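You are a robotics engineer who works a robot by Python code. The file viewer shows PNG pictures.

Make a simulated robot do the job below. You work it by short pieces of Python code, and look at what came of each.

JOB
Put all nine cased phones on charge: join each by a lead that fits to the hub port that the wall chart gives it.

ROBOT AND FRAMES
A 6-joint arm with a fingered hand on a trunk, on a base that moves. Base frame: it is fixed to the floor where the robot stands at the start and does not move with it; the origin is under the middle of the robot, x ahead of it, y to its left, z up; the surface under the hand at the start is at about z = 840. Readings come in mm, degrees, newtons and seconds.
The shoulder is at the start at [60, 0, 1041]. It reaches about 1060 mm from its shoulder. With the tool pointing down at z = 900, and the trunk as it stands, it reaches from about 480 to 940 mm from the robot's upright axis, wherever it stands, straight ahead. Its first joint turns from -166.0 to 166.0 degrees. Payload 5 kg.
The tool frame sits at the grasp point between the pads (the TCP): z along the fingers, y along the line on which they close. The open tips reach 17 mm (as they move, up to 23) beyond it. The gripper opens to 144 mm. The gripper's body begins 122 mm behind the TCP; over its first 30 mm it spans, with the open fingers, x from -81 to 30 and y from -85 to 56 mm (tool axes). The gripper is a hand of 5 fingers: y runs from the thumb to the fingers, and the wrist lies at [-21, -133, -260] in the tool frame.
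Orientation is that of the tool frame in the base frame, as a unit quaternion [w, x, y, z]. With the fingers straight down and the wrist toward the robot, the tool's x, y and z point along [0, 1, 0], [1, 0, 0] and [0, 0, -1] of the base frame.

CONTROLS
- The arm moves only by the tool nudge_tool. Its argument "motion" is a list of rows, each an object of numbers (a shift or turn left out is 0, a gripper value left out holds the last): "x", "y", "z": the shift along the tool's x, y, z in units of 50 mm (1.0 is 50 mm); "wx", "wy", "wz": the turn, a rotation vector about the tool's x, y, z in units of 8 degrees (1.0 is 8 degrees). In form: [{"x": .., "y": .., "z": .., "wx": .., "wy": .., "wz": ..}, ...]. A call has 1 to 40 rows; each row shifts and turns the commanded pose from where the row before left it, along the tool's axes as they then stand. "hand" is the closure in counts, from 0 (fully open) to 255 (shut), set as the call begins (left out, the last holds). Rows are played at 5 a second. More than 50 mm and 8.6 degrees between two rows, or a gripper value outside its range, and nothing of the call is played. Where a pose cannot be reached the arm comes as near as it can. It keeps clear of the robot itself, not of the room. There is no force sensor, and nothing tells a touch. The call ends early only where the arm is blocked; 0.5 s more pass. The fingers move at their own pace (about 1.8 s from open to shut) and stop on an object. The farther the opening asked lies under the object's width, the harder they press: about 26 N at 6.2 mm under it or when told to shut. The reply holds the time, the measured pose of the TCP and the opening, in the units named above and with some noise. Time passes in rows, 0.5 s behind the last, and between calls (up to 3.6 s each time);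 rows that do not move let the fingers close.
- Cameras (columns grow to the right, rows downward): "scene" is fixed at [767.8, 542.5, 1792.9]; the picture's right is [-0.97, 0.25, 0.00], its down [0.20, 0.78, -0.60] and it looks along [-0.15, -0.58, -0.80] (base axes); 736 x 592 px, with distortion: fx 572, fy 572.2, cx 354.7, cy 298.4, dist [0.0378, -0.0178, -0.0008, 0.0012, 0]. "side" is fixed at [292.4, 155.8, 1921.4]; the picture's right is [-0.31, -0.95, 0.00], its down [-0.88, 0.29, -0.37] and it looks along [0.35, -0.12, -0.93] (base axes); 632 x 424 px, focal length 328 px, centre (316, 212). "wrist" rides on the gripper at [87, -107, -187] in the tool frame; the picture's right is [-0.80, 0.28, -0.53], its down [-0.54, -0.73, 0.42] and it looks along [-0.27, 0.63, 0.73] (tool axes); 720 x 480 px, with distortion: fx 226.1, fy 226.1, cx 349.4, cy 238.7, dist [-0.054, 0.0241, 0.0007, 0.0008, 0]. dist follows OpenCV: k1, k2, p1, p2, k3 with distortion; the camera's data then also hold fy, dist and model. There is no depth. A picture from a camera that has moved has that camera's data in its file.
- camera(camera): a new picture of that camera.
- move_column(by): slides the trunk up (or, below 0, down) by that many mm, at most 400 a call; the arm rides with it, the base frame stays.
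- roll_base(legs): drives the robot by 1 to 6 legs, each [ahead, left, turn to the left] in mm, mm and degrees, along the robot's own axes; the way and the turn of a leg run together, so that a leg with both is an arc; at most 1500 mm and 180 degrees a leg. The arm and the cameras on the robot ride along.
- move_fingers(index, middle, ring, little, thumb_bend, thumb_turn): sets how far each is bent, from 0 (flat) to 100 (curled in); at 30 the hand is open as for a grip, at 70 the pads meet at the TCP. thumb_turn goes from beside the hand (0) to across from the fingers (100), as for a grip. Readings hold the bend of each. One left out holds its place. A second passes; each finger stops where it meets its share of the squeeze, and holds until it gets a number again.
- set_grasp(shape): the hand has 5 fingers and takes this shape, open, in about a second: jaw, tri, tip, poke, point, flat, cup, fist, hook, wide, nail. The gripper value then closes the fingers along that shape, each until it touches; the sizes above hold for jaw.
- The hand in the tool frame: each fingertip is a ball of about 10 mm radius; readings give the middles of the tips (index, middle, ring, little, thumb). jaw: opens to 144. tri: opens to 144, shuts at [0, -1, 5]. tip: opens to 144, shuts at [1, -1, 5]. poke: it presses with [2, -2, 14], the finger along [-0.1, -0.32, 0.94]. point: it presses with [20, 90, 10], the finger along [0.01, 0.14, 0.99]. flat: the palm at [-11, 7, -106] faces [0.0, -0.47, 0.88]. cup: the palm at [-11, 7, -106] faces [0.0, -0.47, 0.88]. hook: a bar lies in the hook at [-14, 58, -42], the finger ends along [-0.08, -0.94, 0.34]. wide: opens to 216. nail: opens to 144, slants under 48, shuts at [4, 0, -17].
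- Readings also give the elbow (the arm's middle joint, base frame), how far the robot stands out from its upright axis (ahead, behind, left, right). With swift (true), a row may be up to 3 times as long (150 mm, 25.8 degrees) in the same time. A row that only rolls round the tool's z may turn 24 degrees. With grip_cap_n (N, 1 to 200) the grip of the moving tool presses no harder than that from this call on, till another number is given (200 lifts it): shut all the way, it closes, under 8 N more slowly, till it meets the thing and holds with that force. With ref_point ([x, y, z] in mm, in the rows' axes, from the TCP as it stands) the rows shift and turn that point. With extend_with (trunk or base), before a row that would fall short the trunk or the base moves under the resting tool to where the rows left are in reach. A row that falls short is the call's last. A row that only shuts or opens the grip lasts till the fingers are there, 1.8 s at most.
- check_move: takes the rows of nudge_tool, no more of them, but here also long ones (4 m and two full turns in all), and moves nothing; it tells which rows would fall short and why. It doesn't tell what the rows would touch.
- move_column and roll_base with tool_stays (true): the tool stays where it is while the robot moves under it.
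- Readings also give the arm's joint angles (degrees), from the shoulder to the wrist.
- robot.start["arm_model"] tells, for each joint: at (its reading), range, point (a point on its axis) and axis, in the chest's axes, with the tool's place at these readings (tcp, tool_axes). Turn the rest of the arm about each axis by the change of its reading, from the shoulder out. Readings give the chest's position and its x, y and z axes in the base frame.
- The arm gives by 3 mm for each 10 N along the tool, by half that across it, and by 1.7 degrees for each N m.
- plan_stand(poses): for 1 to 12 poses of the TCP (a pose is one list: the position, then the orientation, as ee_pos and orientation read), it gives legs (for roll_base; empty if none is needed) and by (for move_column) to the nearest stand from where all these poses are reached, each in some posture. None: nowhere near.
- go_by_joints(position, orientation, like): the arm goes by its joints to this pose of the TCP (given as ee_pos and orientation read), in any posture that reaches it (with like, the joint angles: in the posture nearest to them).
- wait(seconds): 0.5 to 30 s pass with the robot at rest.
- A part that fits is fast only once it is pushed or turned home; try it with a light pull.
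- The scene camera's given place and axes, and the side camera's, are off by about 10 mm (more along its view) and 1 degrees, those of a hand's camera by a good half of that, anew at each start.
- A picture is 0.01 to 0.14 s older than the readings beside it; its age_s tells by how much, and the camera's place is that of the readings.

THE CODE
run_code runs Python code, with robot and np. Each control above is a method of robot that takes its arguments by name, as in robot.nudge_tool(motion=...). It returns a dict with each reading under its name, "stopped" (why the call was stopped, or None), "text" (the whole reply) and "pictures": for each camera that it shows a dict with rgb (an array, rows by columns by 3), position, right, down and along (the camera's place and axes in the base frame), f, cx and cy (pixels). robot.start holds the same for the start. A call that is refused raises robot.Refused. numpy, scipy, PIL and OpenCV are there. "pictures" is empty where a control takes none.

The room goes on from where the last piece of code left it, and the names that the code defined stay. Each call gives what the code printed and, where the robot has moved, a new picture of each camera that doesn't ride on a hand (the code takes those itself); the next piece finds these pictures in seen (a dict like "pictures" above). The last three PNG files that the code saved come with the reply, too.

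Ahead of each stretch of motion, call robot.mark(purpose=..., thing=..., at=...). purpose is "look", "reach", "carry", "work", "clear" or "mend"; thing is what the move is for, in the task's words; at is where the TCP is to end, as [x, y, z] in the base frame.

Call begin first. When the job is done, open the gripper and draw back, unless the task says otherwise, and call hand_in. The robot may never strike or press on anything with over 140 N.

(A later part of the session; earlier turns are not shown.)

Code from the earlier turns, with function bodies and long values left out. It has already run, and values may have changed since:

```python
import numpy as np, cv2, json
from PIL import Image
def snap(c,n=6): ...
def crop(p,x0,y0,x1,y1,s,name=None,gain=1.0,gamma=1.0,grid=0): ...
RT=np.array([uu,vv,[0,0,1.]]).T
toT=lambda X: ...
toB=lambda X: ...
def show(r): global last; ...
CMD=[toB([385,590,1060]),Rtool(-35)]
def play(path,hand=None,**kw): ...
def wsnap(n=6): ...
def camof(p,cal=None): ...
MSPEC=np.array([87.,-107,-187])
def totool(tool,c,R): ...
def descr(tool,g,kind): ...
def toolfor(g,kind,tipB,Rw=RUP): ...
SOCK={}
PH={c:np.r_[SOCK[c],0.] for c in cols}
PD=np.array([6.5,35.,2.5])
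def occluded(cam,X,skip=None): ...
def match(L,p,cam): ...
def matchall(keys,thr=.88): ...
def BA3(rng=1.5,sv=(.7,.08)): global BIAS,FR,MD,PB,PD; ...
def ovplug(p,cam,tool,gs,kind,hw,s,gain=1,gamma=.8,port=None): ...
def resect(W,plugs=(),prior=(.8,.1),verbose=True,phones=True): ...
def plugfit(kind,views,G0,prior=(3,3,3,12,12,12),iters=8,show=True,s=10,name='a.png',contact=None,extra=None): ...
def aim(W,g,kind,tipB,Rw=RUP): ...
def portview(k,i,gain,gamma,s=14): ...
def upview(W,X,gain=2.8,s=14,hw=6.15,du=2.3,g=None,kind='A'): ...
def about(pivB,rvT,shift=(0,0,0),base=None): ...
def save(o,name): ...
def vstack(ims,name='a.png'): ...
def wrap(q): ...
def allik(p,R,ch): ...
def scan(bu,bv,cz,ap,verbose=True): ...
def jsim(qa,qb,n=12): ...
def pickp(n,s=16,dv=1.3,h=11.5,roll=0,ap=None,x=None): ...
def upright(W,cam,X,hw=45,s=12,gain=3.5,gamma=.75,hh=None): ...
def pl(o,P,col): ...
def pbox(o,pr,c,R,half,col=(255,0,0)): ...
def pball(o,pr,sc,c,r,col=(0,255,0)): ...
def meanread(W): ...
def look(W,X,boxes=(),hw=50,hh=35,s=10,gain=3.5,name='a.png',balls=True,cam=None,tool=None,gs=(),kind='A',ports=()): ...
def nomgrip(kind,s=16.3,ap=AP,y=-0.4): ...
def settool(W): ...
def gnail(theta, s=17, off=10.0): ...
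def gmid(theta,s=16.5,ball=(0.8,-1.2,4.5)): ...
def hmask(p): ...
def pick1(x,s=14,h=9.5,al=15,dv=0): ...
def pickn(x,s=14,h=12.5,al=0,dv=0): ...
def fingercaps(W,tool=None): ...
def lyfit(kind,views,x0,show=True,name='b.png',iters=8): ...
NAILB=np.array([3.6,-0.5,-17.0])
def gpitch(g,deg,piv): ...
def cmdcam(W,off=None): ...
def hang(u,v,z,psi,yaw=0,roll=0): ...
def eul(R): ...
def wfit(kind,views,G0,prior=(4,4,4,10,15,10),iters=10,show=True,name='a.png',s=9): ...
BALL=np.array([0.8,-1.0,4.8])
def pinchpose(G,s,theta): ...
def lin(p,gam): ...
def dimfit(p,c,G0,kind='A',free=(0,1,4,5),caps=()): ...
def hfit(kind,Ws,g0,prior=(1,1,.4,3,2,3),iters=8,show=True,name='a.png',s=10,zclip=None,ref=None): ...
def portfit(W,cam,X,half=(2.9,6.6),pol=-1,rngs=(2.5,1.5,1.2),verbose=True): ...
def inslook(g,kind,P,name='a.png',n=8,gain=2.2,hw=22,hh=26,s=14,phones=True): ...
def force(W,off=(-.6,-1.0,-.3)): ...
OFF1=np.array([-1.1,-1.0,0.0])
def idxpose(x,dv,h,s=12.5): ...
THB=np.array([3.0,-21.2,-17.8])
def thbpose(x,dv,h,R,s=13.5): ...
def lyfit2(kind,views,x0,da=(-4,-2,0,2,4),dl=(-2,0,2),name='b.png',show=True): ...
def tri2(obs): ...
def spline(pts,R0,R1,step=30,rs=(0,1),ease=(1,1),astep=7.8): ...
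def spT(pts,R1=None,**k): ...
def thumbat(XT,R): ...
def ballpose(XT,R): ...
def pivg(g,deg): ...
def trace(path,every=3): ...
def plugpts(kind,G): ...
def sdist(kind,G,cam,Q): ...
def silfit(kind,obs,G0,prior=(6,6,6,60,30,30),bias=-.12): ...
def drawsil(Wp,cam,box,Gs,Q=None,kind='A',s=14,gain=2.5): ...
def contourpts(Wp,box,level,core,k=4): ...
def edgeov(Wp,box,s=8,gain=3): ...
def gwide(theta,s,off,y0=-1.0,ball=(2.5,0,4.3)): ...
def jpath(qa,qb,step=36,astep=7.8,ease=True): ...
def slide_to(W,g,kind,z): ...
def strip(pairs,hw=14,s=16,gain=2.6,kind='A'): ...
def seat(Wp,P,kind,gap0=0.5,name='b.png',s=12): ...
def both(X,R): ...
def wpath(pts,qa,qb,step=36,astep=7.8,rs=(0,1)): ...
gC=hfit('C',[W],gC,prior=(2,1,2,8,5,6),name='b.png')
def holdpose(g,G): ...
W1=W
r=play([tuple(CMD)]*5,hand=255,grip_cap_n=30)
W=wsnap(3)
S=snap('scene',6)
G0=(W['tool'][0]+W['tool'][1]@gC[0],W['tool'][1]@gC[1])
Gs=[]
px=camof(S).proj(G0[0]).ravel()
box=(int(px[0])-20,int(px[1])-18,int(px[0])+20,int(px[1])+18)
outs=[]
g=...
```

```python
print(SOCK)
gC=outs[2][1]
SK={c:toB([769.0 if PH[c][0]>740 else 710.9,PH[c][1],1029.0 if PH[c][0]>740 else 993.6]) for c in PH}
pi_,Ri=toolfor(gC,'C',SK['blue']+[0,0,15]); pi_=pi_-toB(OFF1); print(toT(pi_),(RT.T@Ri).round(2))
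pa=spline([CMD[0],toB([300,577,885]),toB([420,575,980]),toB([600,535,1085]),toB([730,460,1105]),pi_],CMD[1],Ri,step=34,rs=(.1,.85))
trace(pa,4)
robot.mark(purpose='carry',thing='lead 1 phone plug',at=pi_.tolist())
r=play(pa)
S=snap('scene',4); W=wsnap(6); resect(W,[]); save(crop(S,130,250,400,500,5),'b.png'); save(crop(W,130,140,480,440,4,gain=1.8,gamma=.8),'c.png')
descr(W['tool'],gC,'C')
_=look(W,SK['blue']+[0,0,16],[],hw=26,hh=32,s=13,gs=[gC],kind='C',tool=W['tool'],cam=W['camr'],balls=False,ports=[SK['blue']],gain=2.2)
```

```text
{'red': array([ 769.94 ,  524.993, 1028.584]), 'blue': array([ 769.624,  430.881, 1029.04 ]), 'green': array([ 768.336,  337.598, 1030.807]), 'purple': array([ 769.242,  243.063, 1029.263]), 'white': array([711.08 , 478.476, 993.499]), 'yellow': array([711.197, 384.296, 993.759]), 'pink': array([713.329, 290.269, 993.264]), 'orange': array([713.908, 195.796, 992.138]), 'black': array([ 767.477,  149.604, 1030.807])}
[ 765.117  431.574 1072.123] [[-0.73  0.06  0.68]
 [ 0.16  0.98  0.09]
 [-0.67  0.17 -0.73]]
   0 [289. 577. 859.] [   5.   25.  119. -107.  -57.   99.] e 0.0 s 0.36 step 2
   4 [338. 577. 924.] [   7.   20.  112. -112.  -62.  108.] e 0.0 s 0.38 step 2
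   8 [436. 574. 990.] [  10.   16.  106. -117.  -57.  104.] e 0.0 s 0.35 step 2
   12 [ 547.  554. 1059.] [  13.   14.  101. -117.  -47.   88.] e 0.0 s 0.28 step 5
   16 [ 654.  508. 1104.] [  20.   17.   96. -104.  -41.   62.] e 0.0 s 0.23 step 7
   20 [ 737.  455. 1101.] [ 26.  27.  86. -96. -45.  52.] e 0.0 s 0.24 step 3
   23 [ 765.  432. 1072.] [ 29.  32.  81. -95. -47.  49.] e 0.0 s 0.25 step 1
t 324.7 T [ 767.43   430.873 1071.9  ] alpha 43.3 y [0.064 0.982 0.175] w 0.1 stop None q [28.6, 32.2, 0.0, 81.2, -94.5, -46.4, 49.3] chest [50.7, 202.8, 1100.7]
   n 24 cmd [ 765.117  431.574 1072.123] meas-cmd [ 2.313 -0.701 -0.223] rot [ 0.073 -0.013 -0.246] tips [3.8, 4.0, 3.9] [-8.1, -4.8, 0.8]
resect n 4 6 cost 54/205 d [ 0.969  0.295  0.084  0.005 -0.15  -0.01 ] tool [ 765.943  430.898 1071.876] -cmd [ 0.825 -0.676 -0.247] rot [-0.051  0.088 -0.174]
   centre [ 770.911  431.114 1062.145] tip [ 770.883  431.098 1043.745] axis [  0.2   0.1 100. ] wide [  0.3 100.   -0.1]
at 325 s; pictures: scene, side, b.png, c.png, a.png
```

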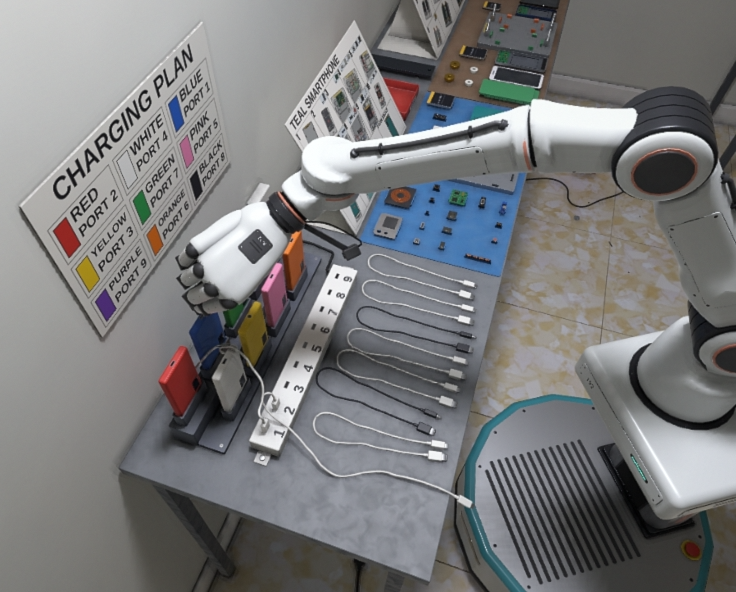

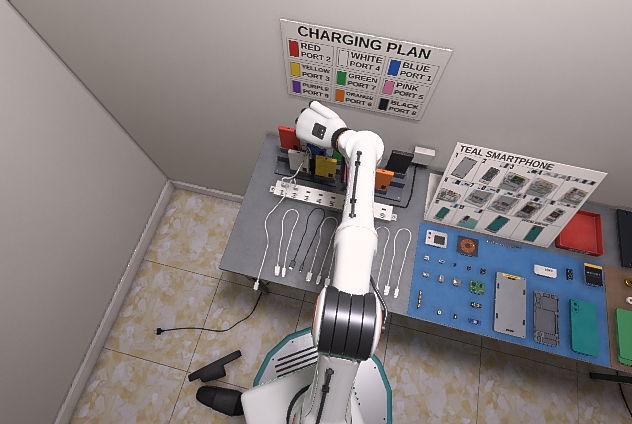

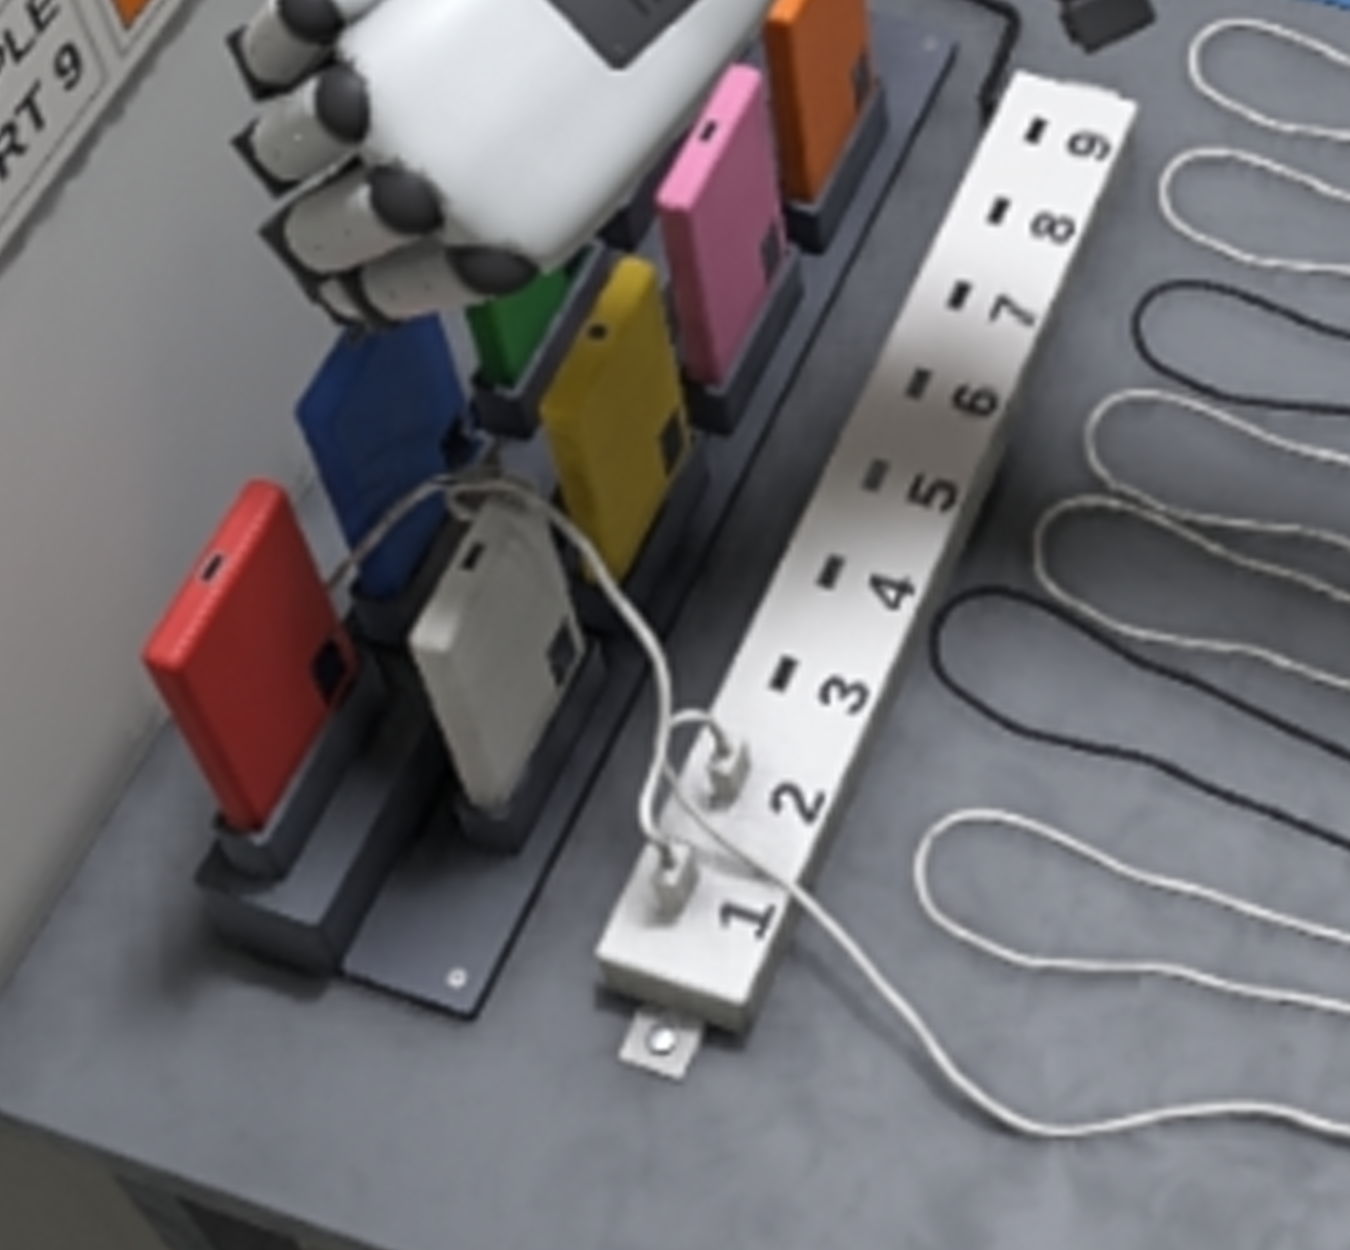

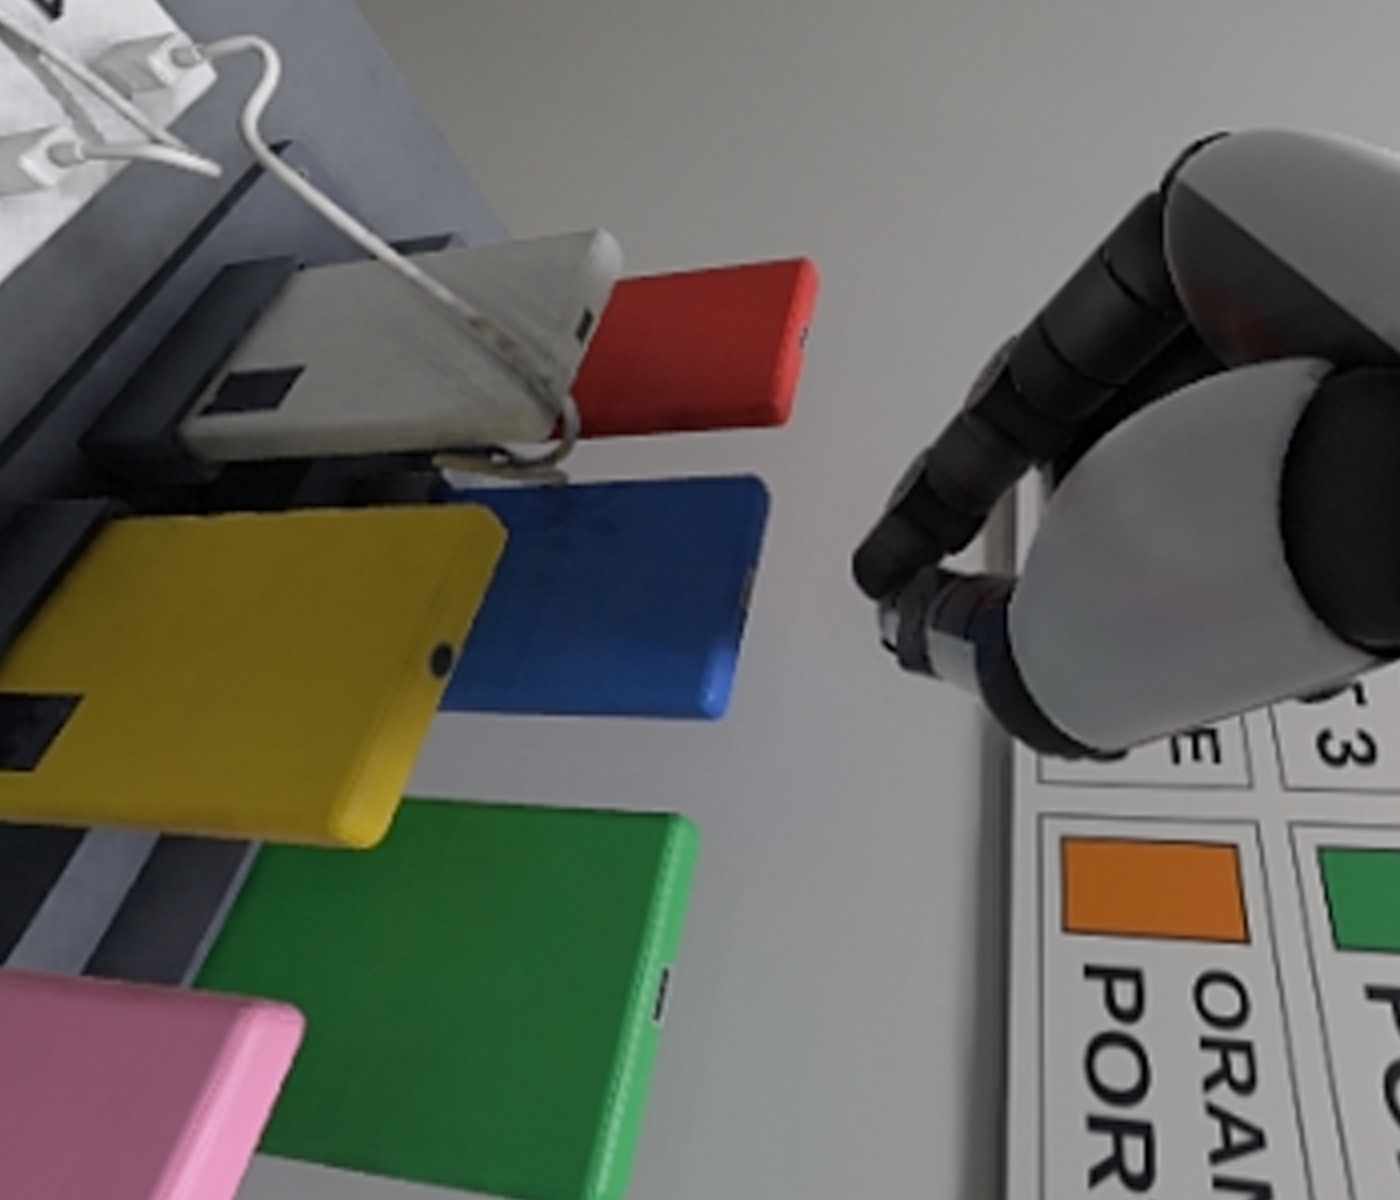

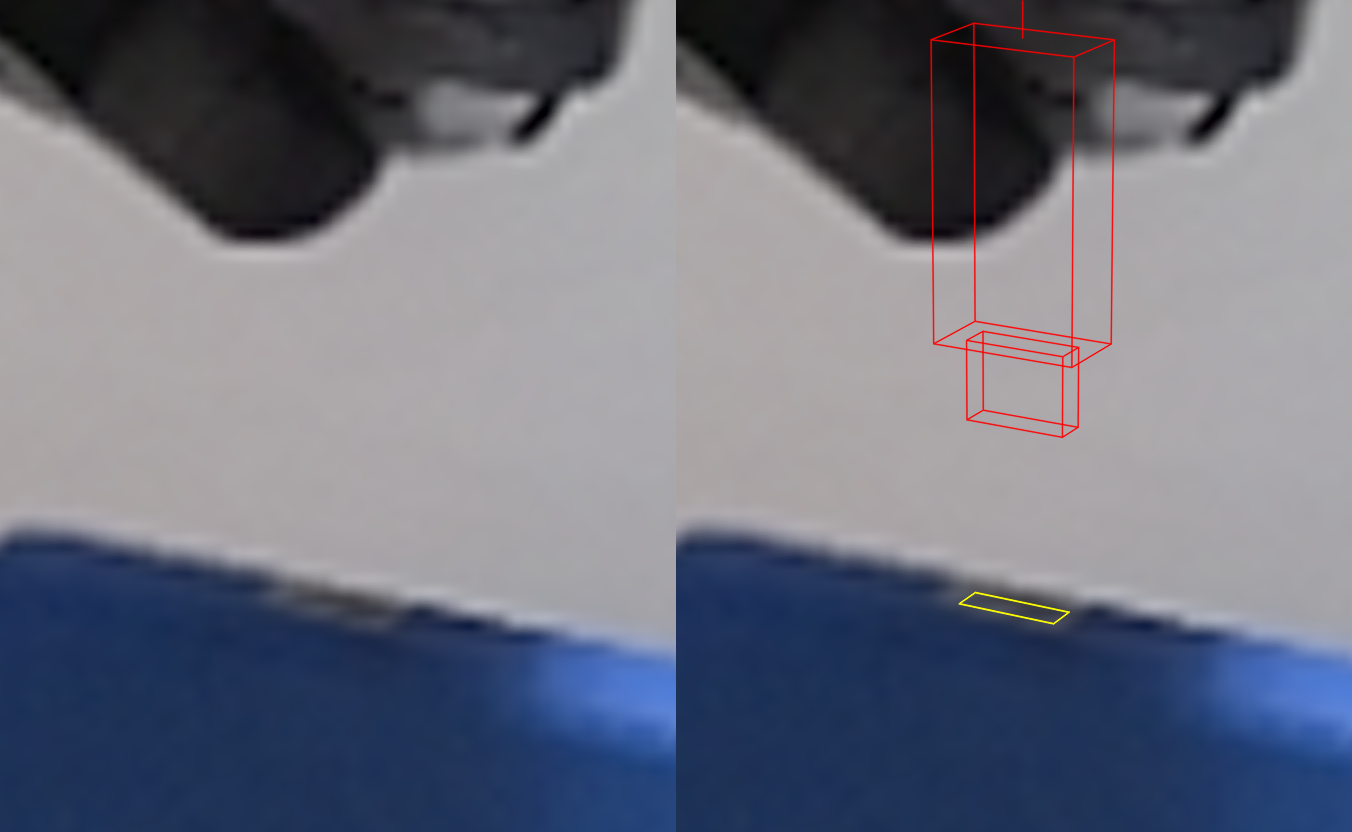

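```python
W=wsnap(10); resect(W,[]); S=snap('scene',8); D=snap('side',8)
save(crop(W,215,215,305,285,16,gain=3.5,gamma=.75,grid=10),'a.png'); save(crop(S,175,315,265,400,14,gain=1.8,gamma=.85,grid=10),'b.png'); save(crop(D,270,115,340,200,14,gain=1.4,grid=10),'c.png')
```

```text
resect n 4 6 cost 54/206 d [ 0.969  0.262  0.06   0.002 -0.147 -0.016] tool [ 765.913  430.9   1071.903] -cmd [ 0.796 -0.675 -0.22 ] rot [-0.054  0.081 -0.176]
at 325 s; pictures: a.png, b.png, c.png
```

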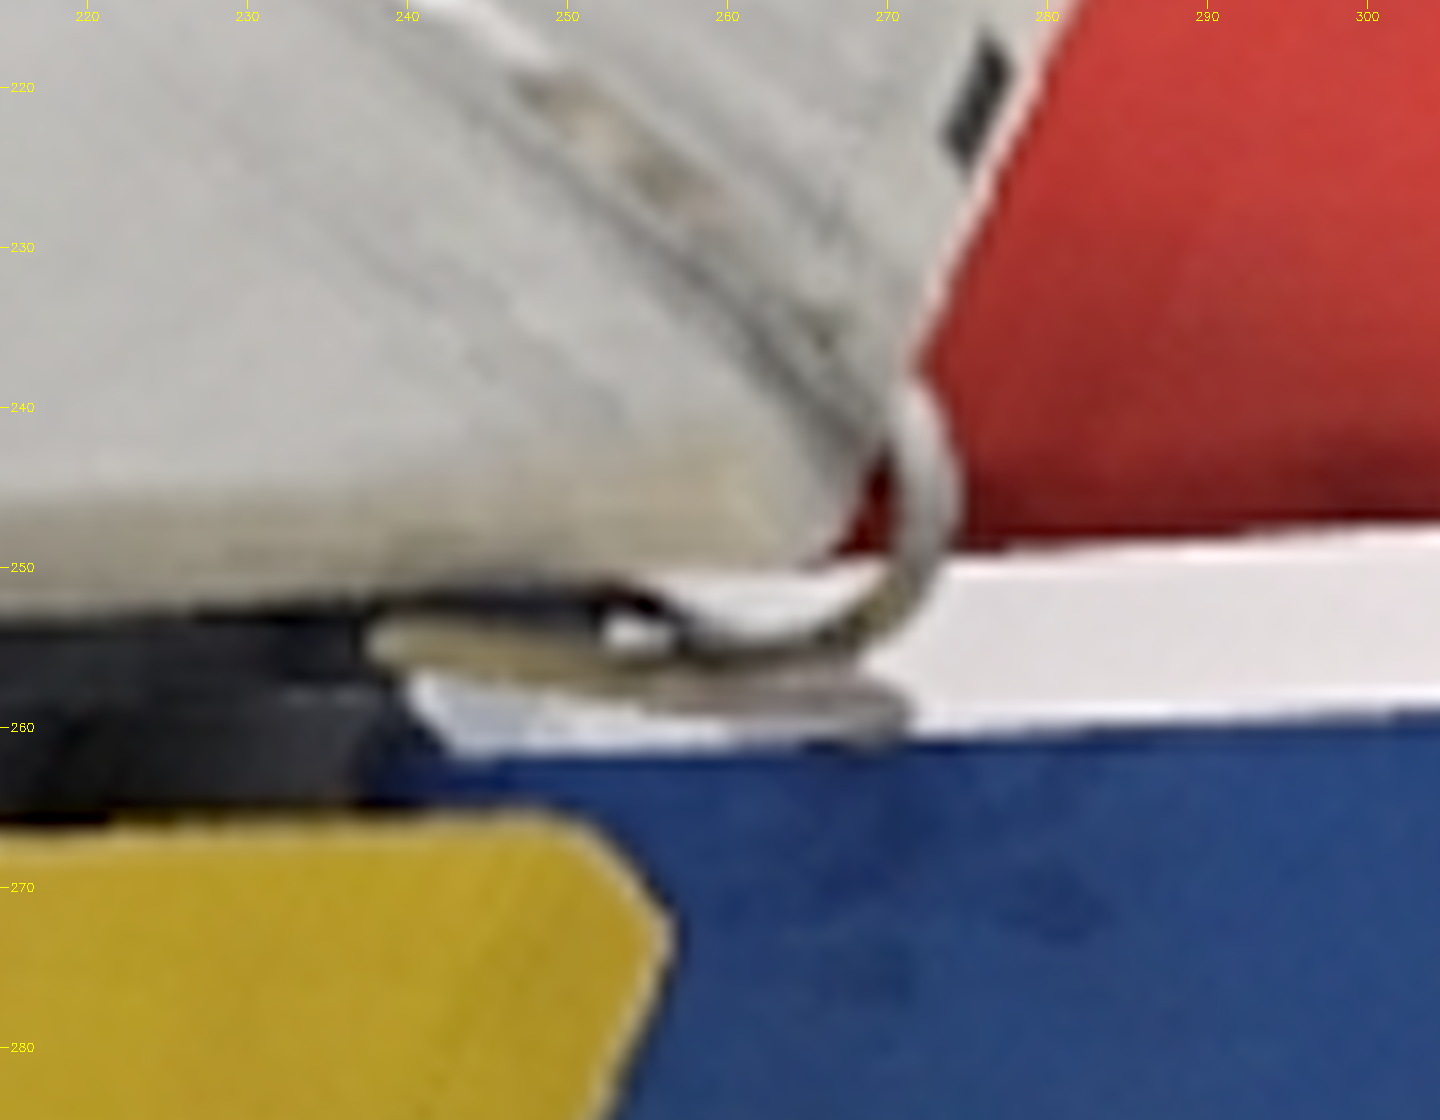

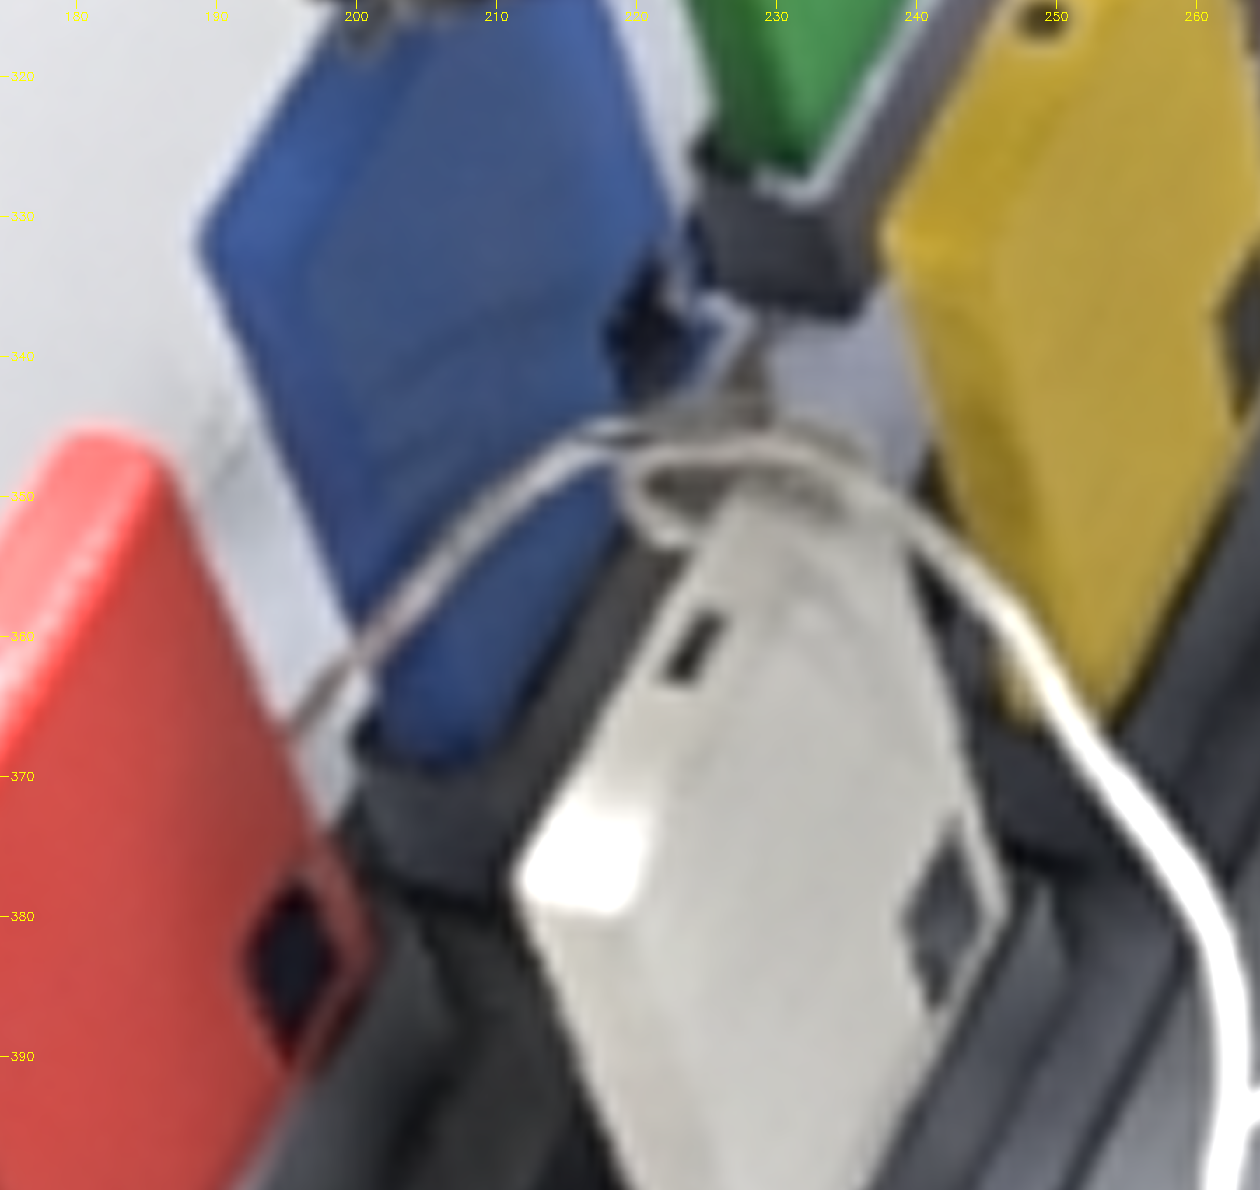

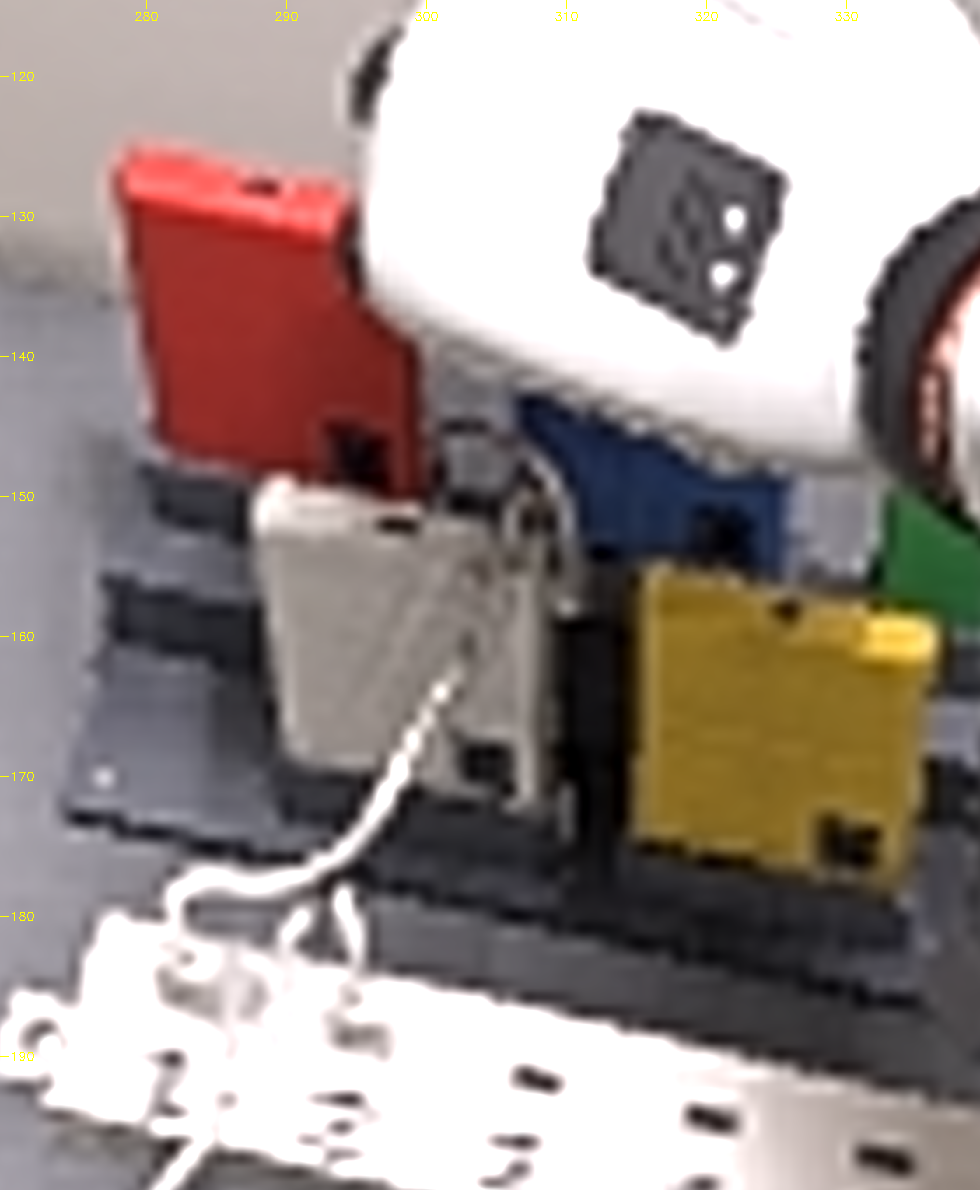

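```python
S=snap('scene',4); D=snap('side',4); W=wsnap(4)
crop(S,0,0,736,592,2,'a.png'); crop(D,0,0,632,424,2.2,'b.png'); crop(W,0,0,720,480,2,'c.png',gain=2,gamma=.8)
print(last['t'])
```

```text
324.7
at 325 s; pictures: a.png, b.png, c.png
```

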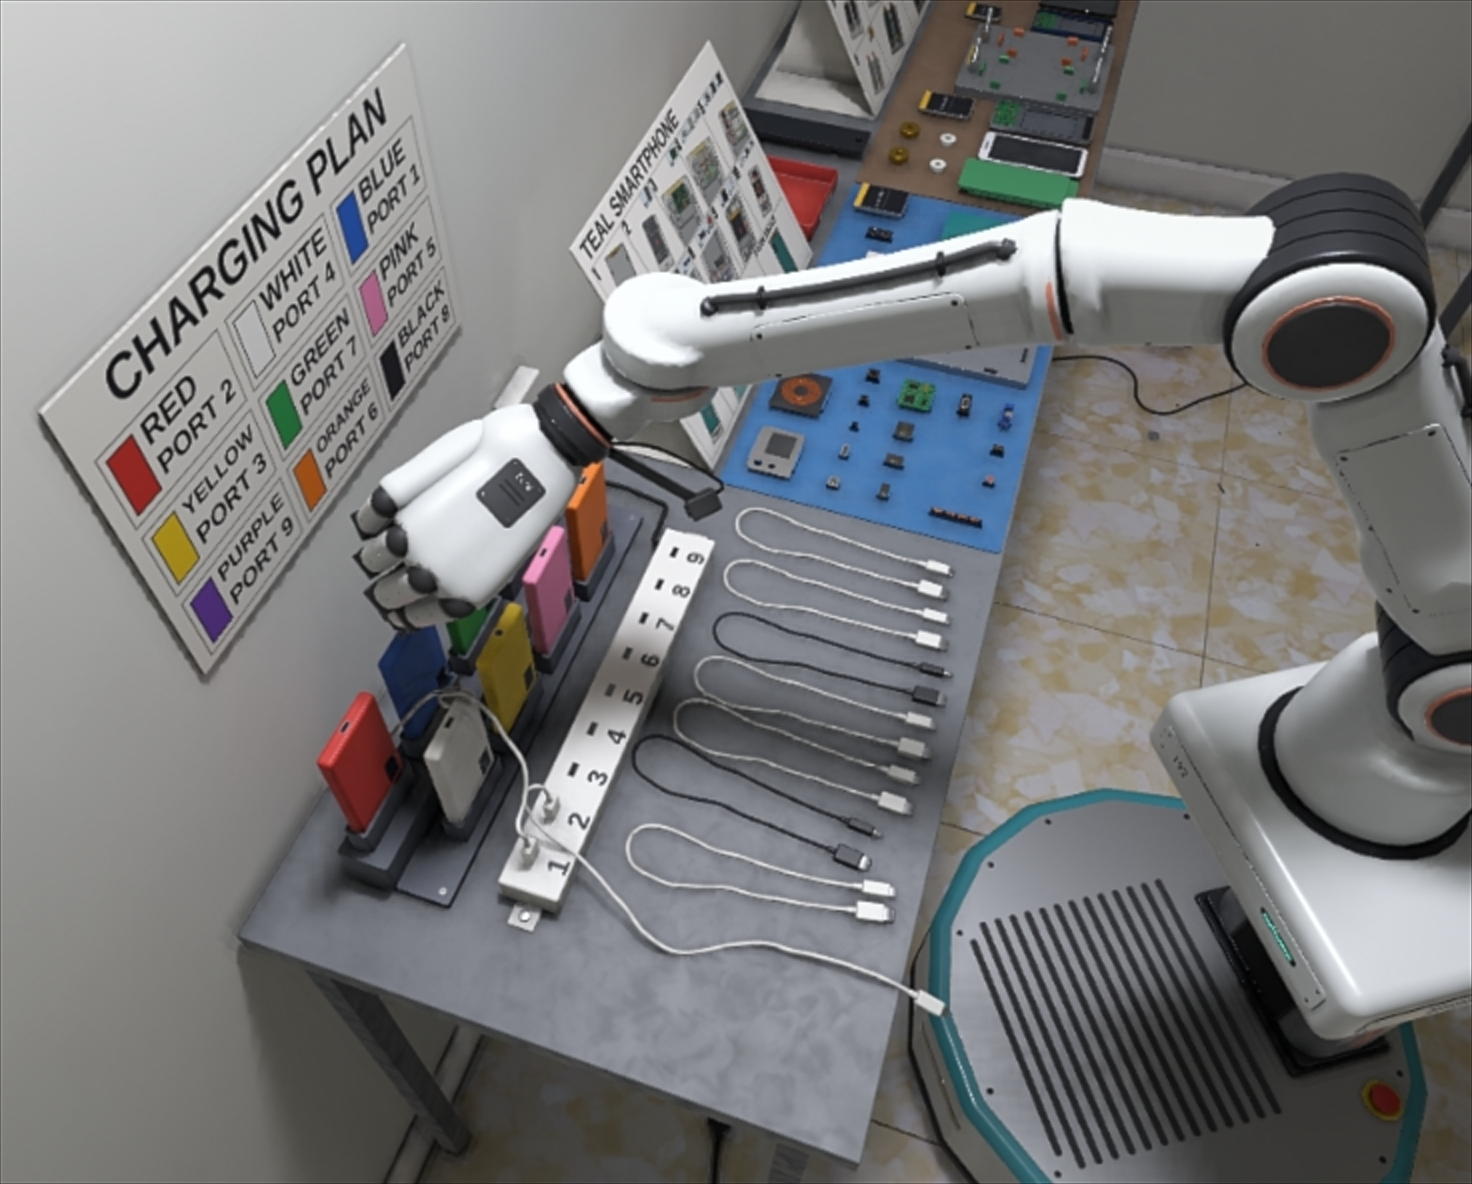

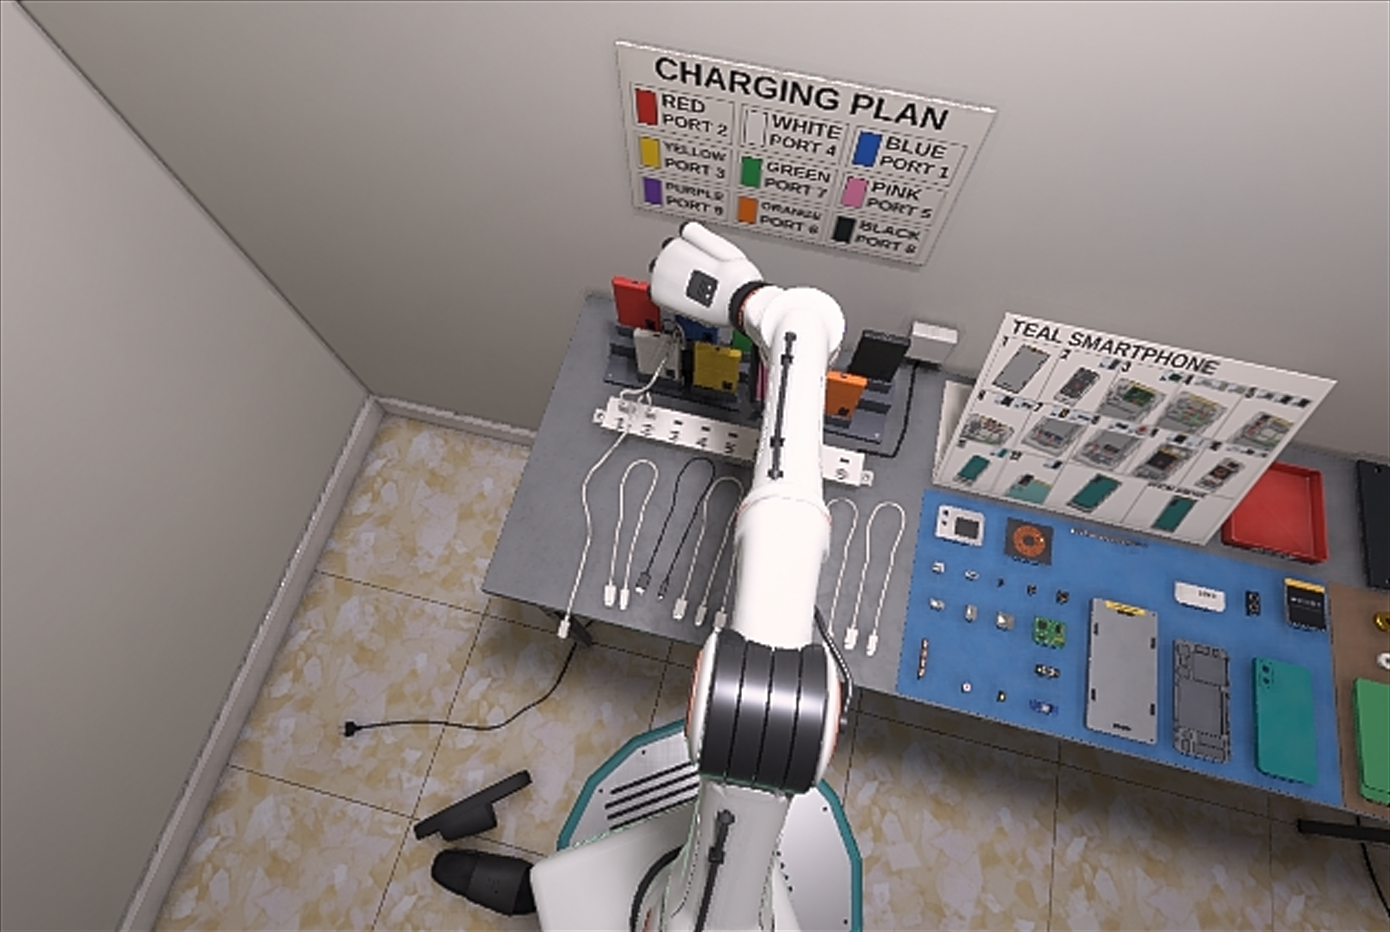

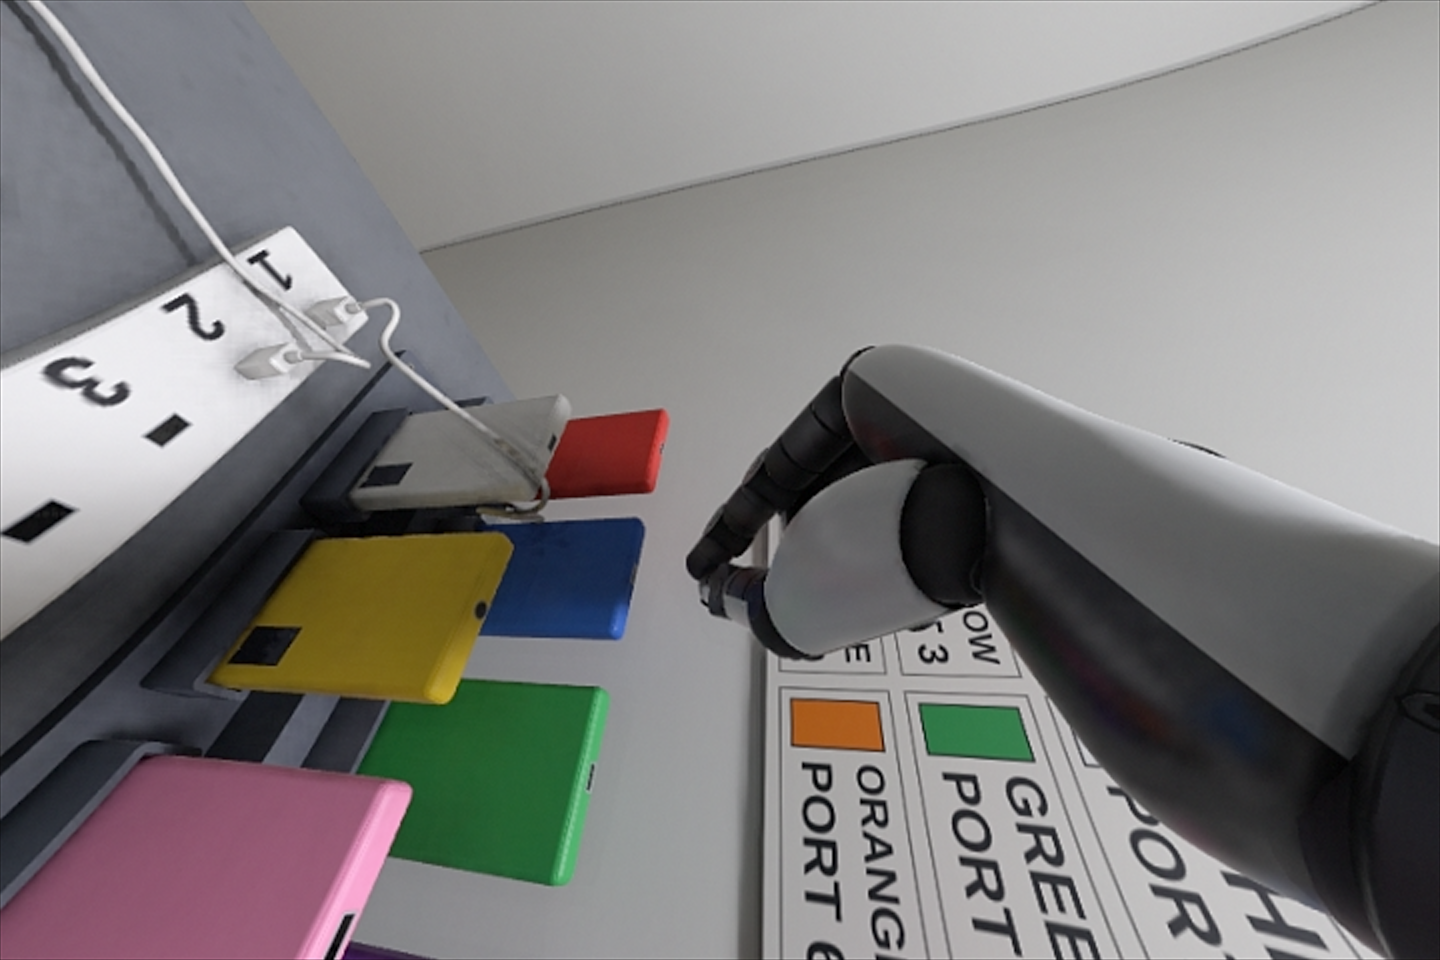

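```python
S=snap('scene',10); D=snap('side',10); W=wsnap(8)
a=crop(S,140,290,310,460,7,gain=1.6,gamma=.8,grid=10); save(a,'a.png')
b=crop(D,265,115,345,205,12,gain=1.6,gamma=.8,grid=10); save(b,'b.png')
c=crop(W,140,130,350,300,6,gain=3,gamma=.8,grid=10); save(c,'c.png')
print(PD, BALL, OFF1, NAILB, THB, MSPEC); print(last['fingertips'], last.keys())
```

```text
[ 7.628 35.012  5.086] [ 0.8 -1.   4.8] [-1.1 -1.   0. ] [  3.6  -0.5 -17. ] [  3.  -21.2 -17.8] [  87. -107. -187.]
[[3.8, 4.0, 3.9], [-12.4, -2.9, -84.4], [-36.2, -5.4, -92.6], [-52.5, -7.6, -101.1], [-8.1, -4.8, 0.8]] dict_keys(['stopped', 'text', 't', 'ee_pos', 'orientation', 'gripper_width', 'shape', 'bend', 'fingertips', 'joint angles', 'elbow', "joints allow a turn about the tool's z of", 'trunk travel left (down, up)', 'robot x, y, heading', 'stands out', 'chest position', 'chest axes', 'pictures'])
at 325 s; pictures: a.png, b.png, c.png
```

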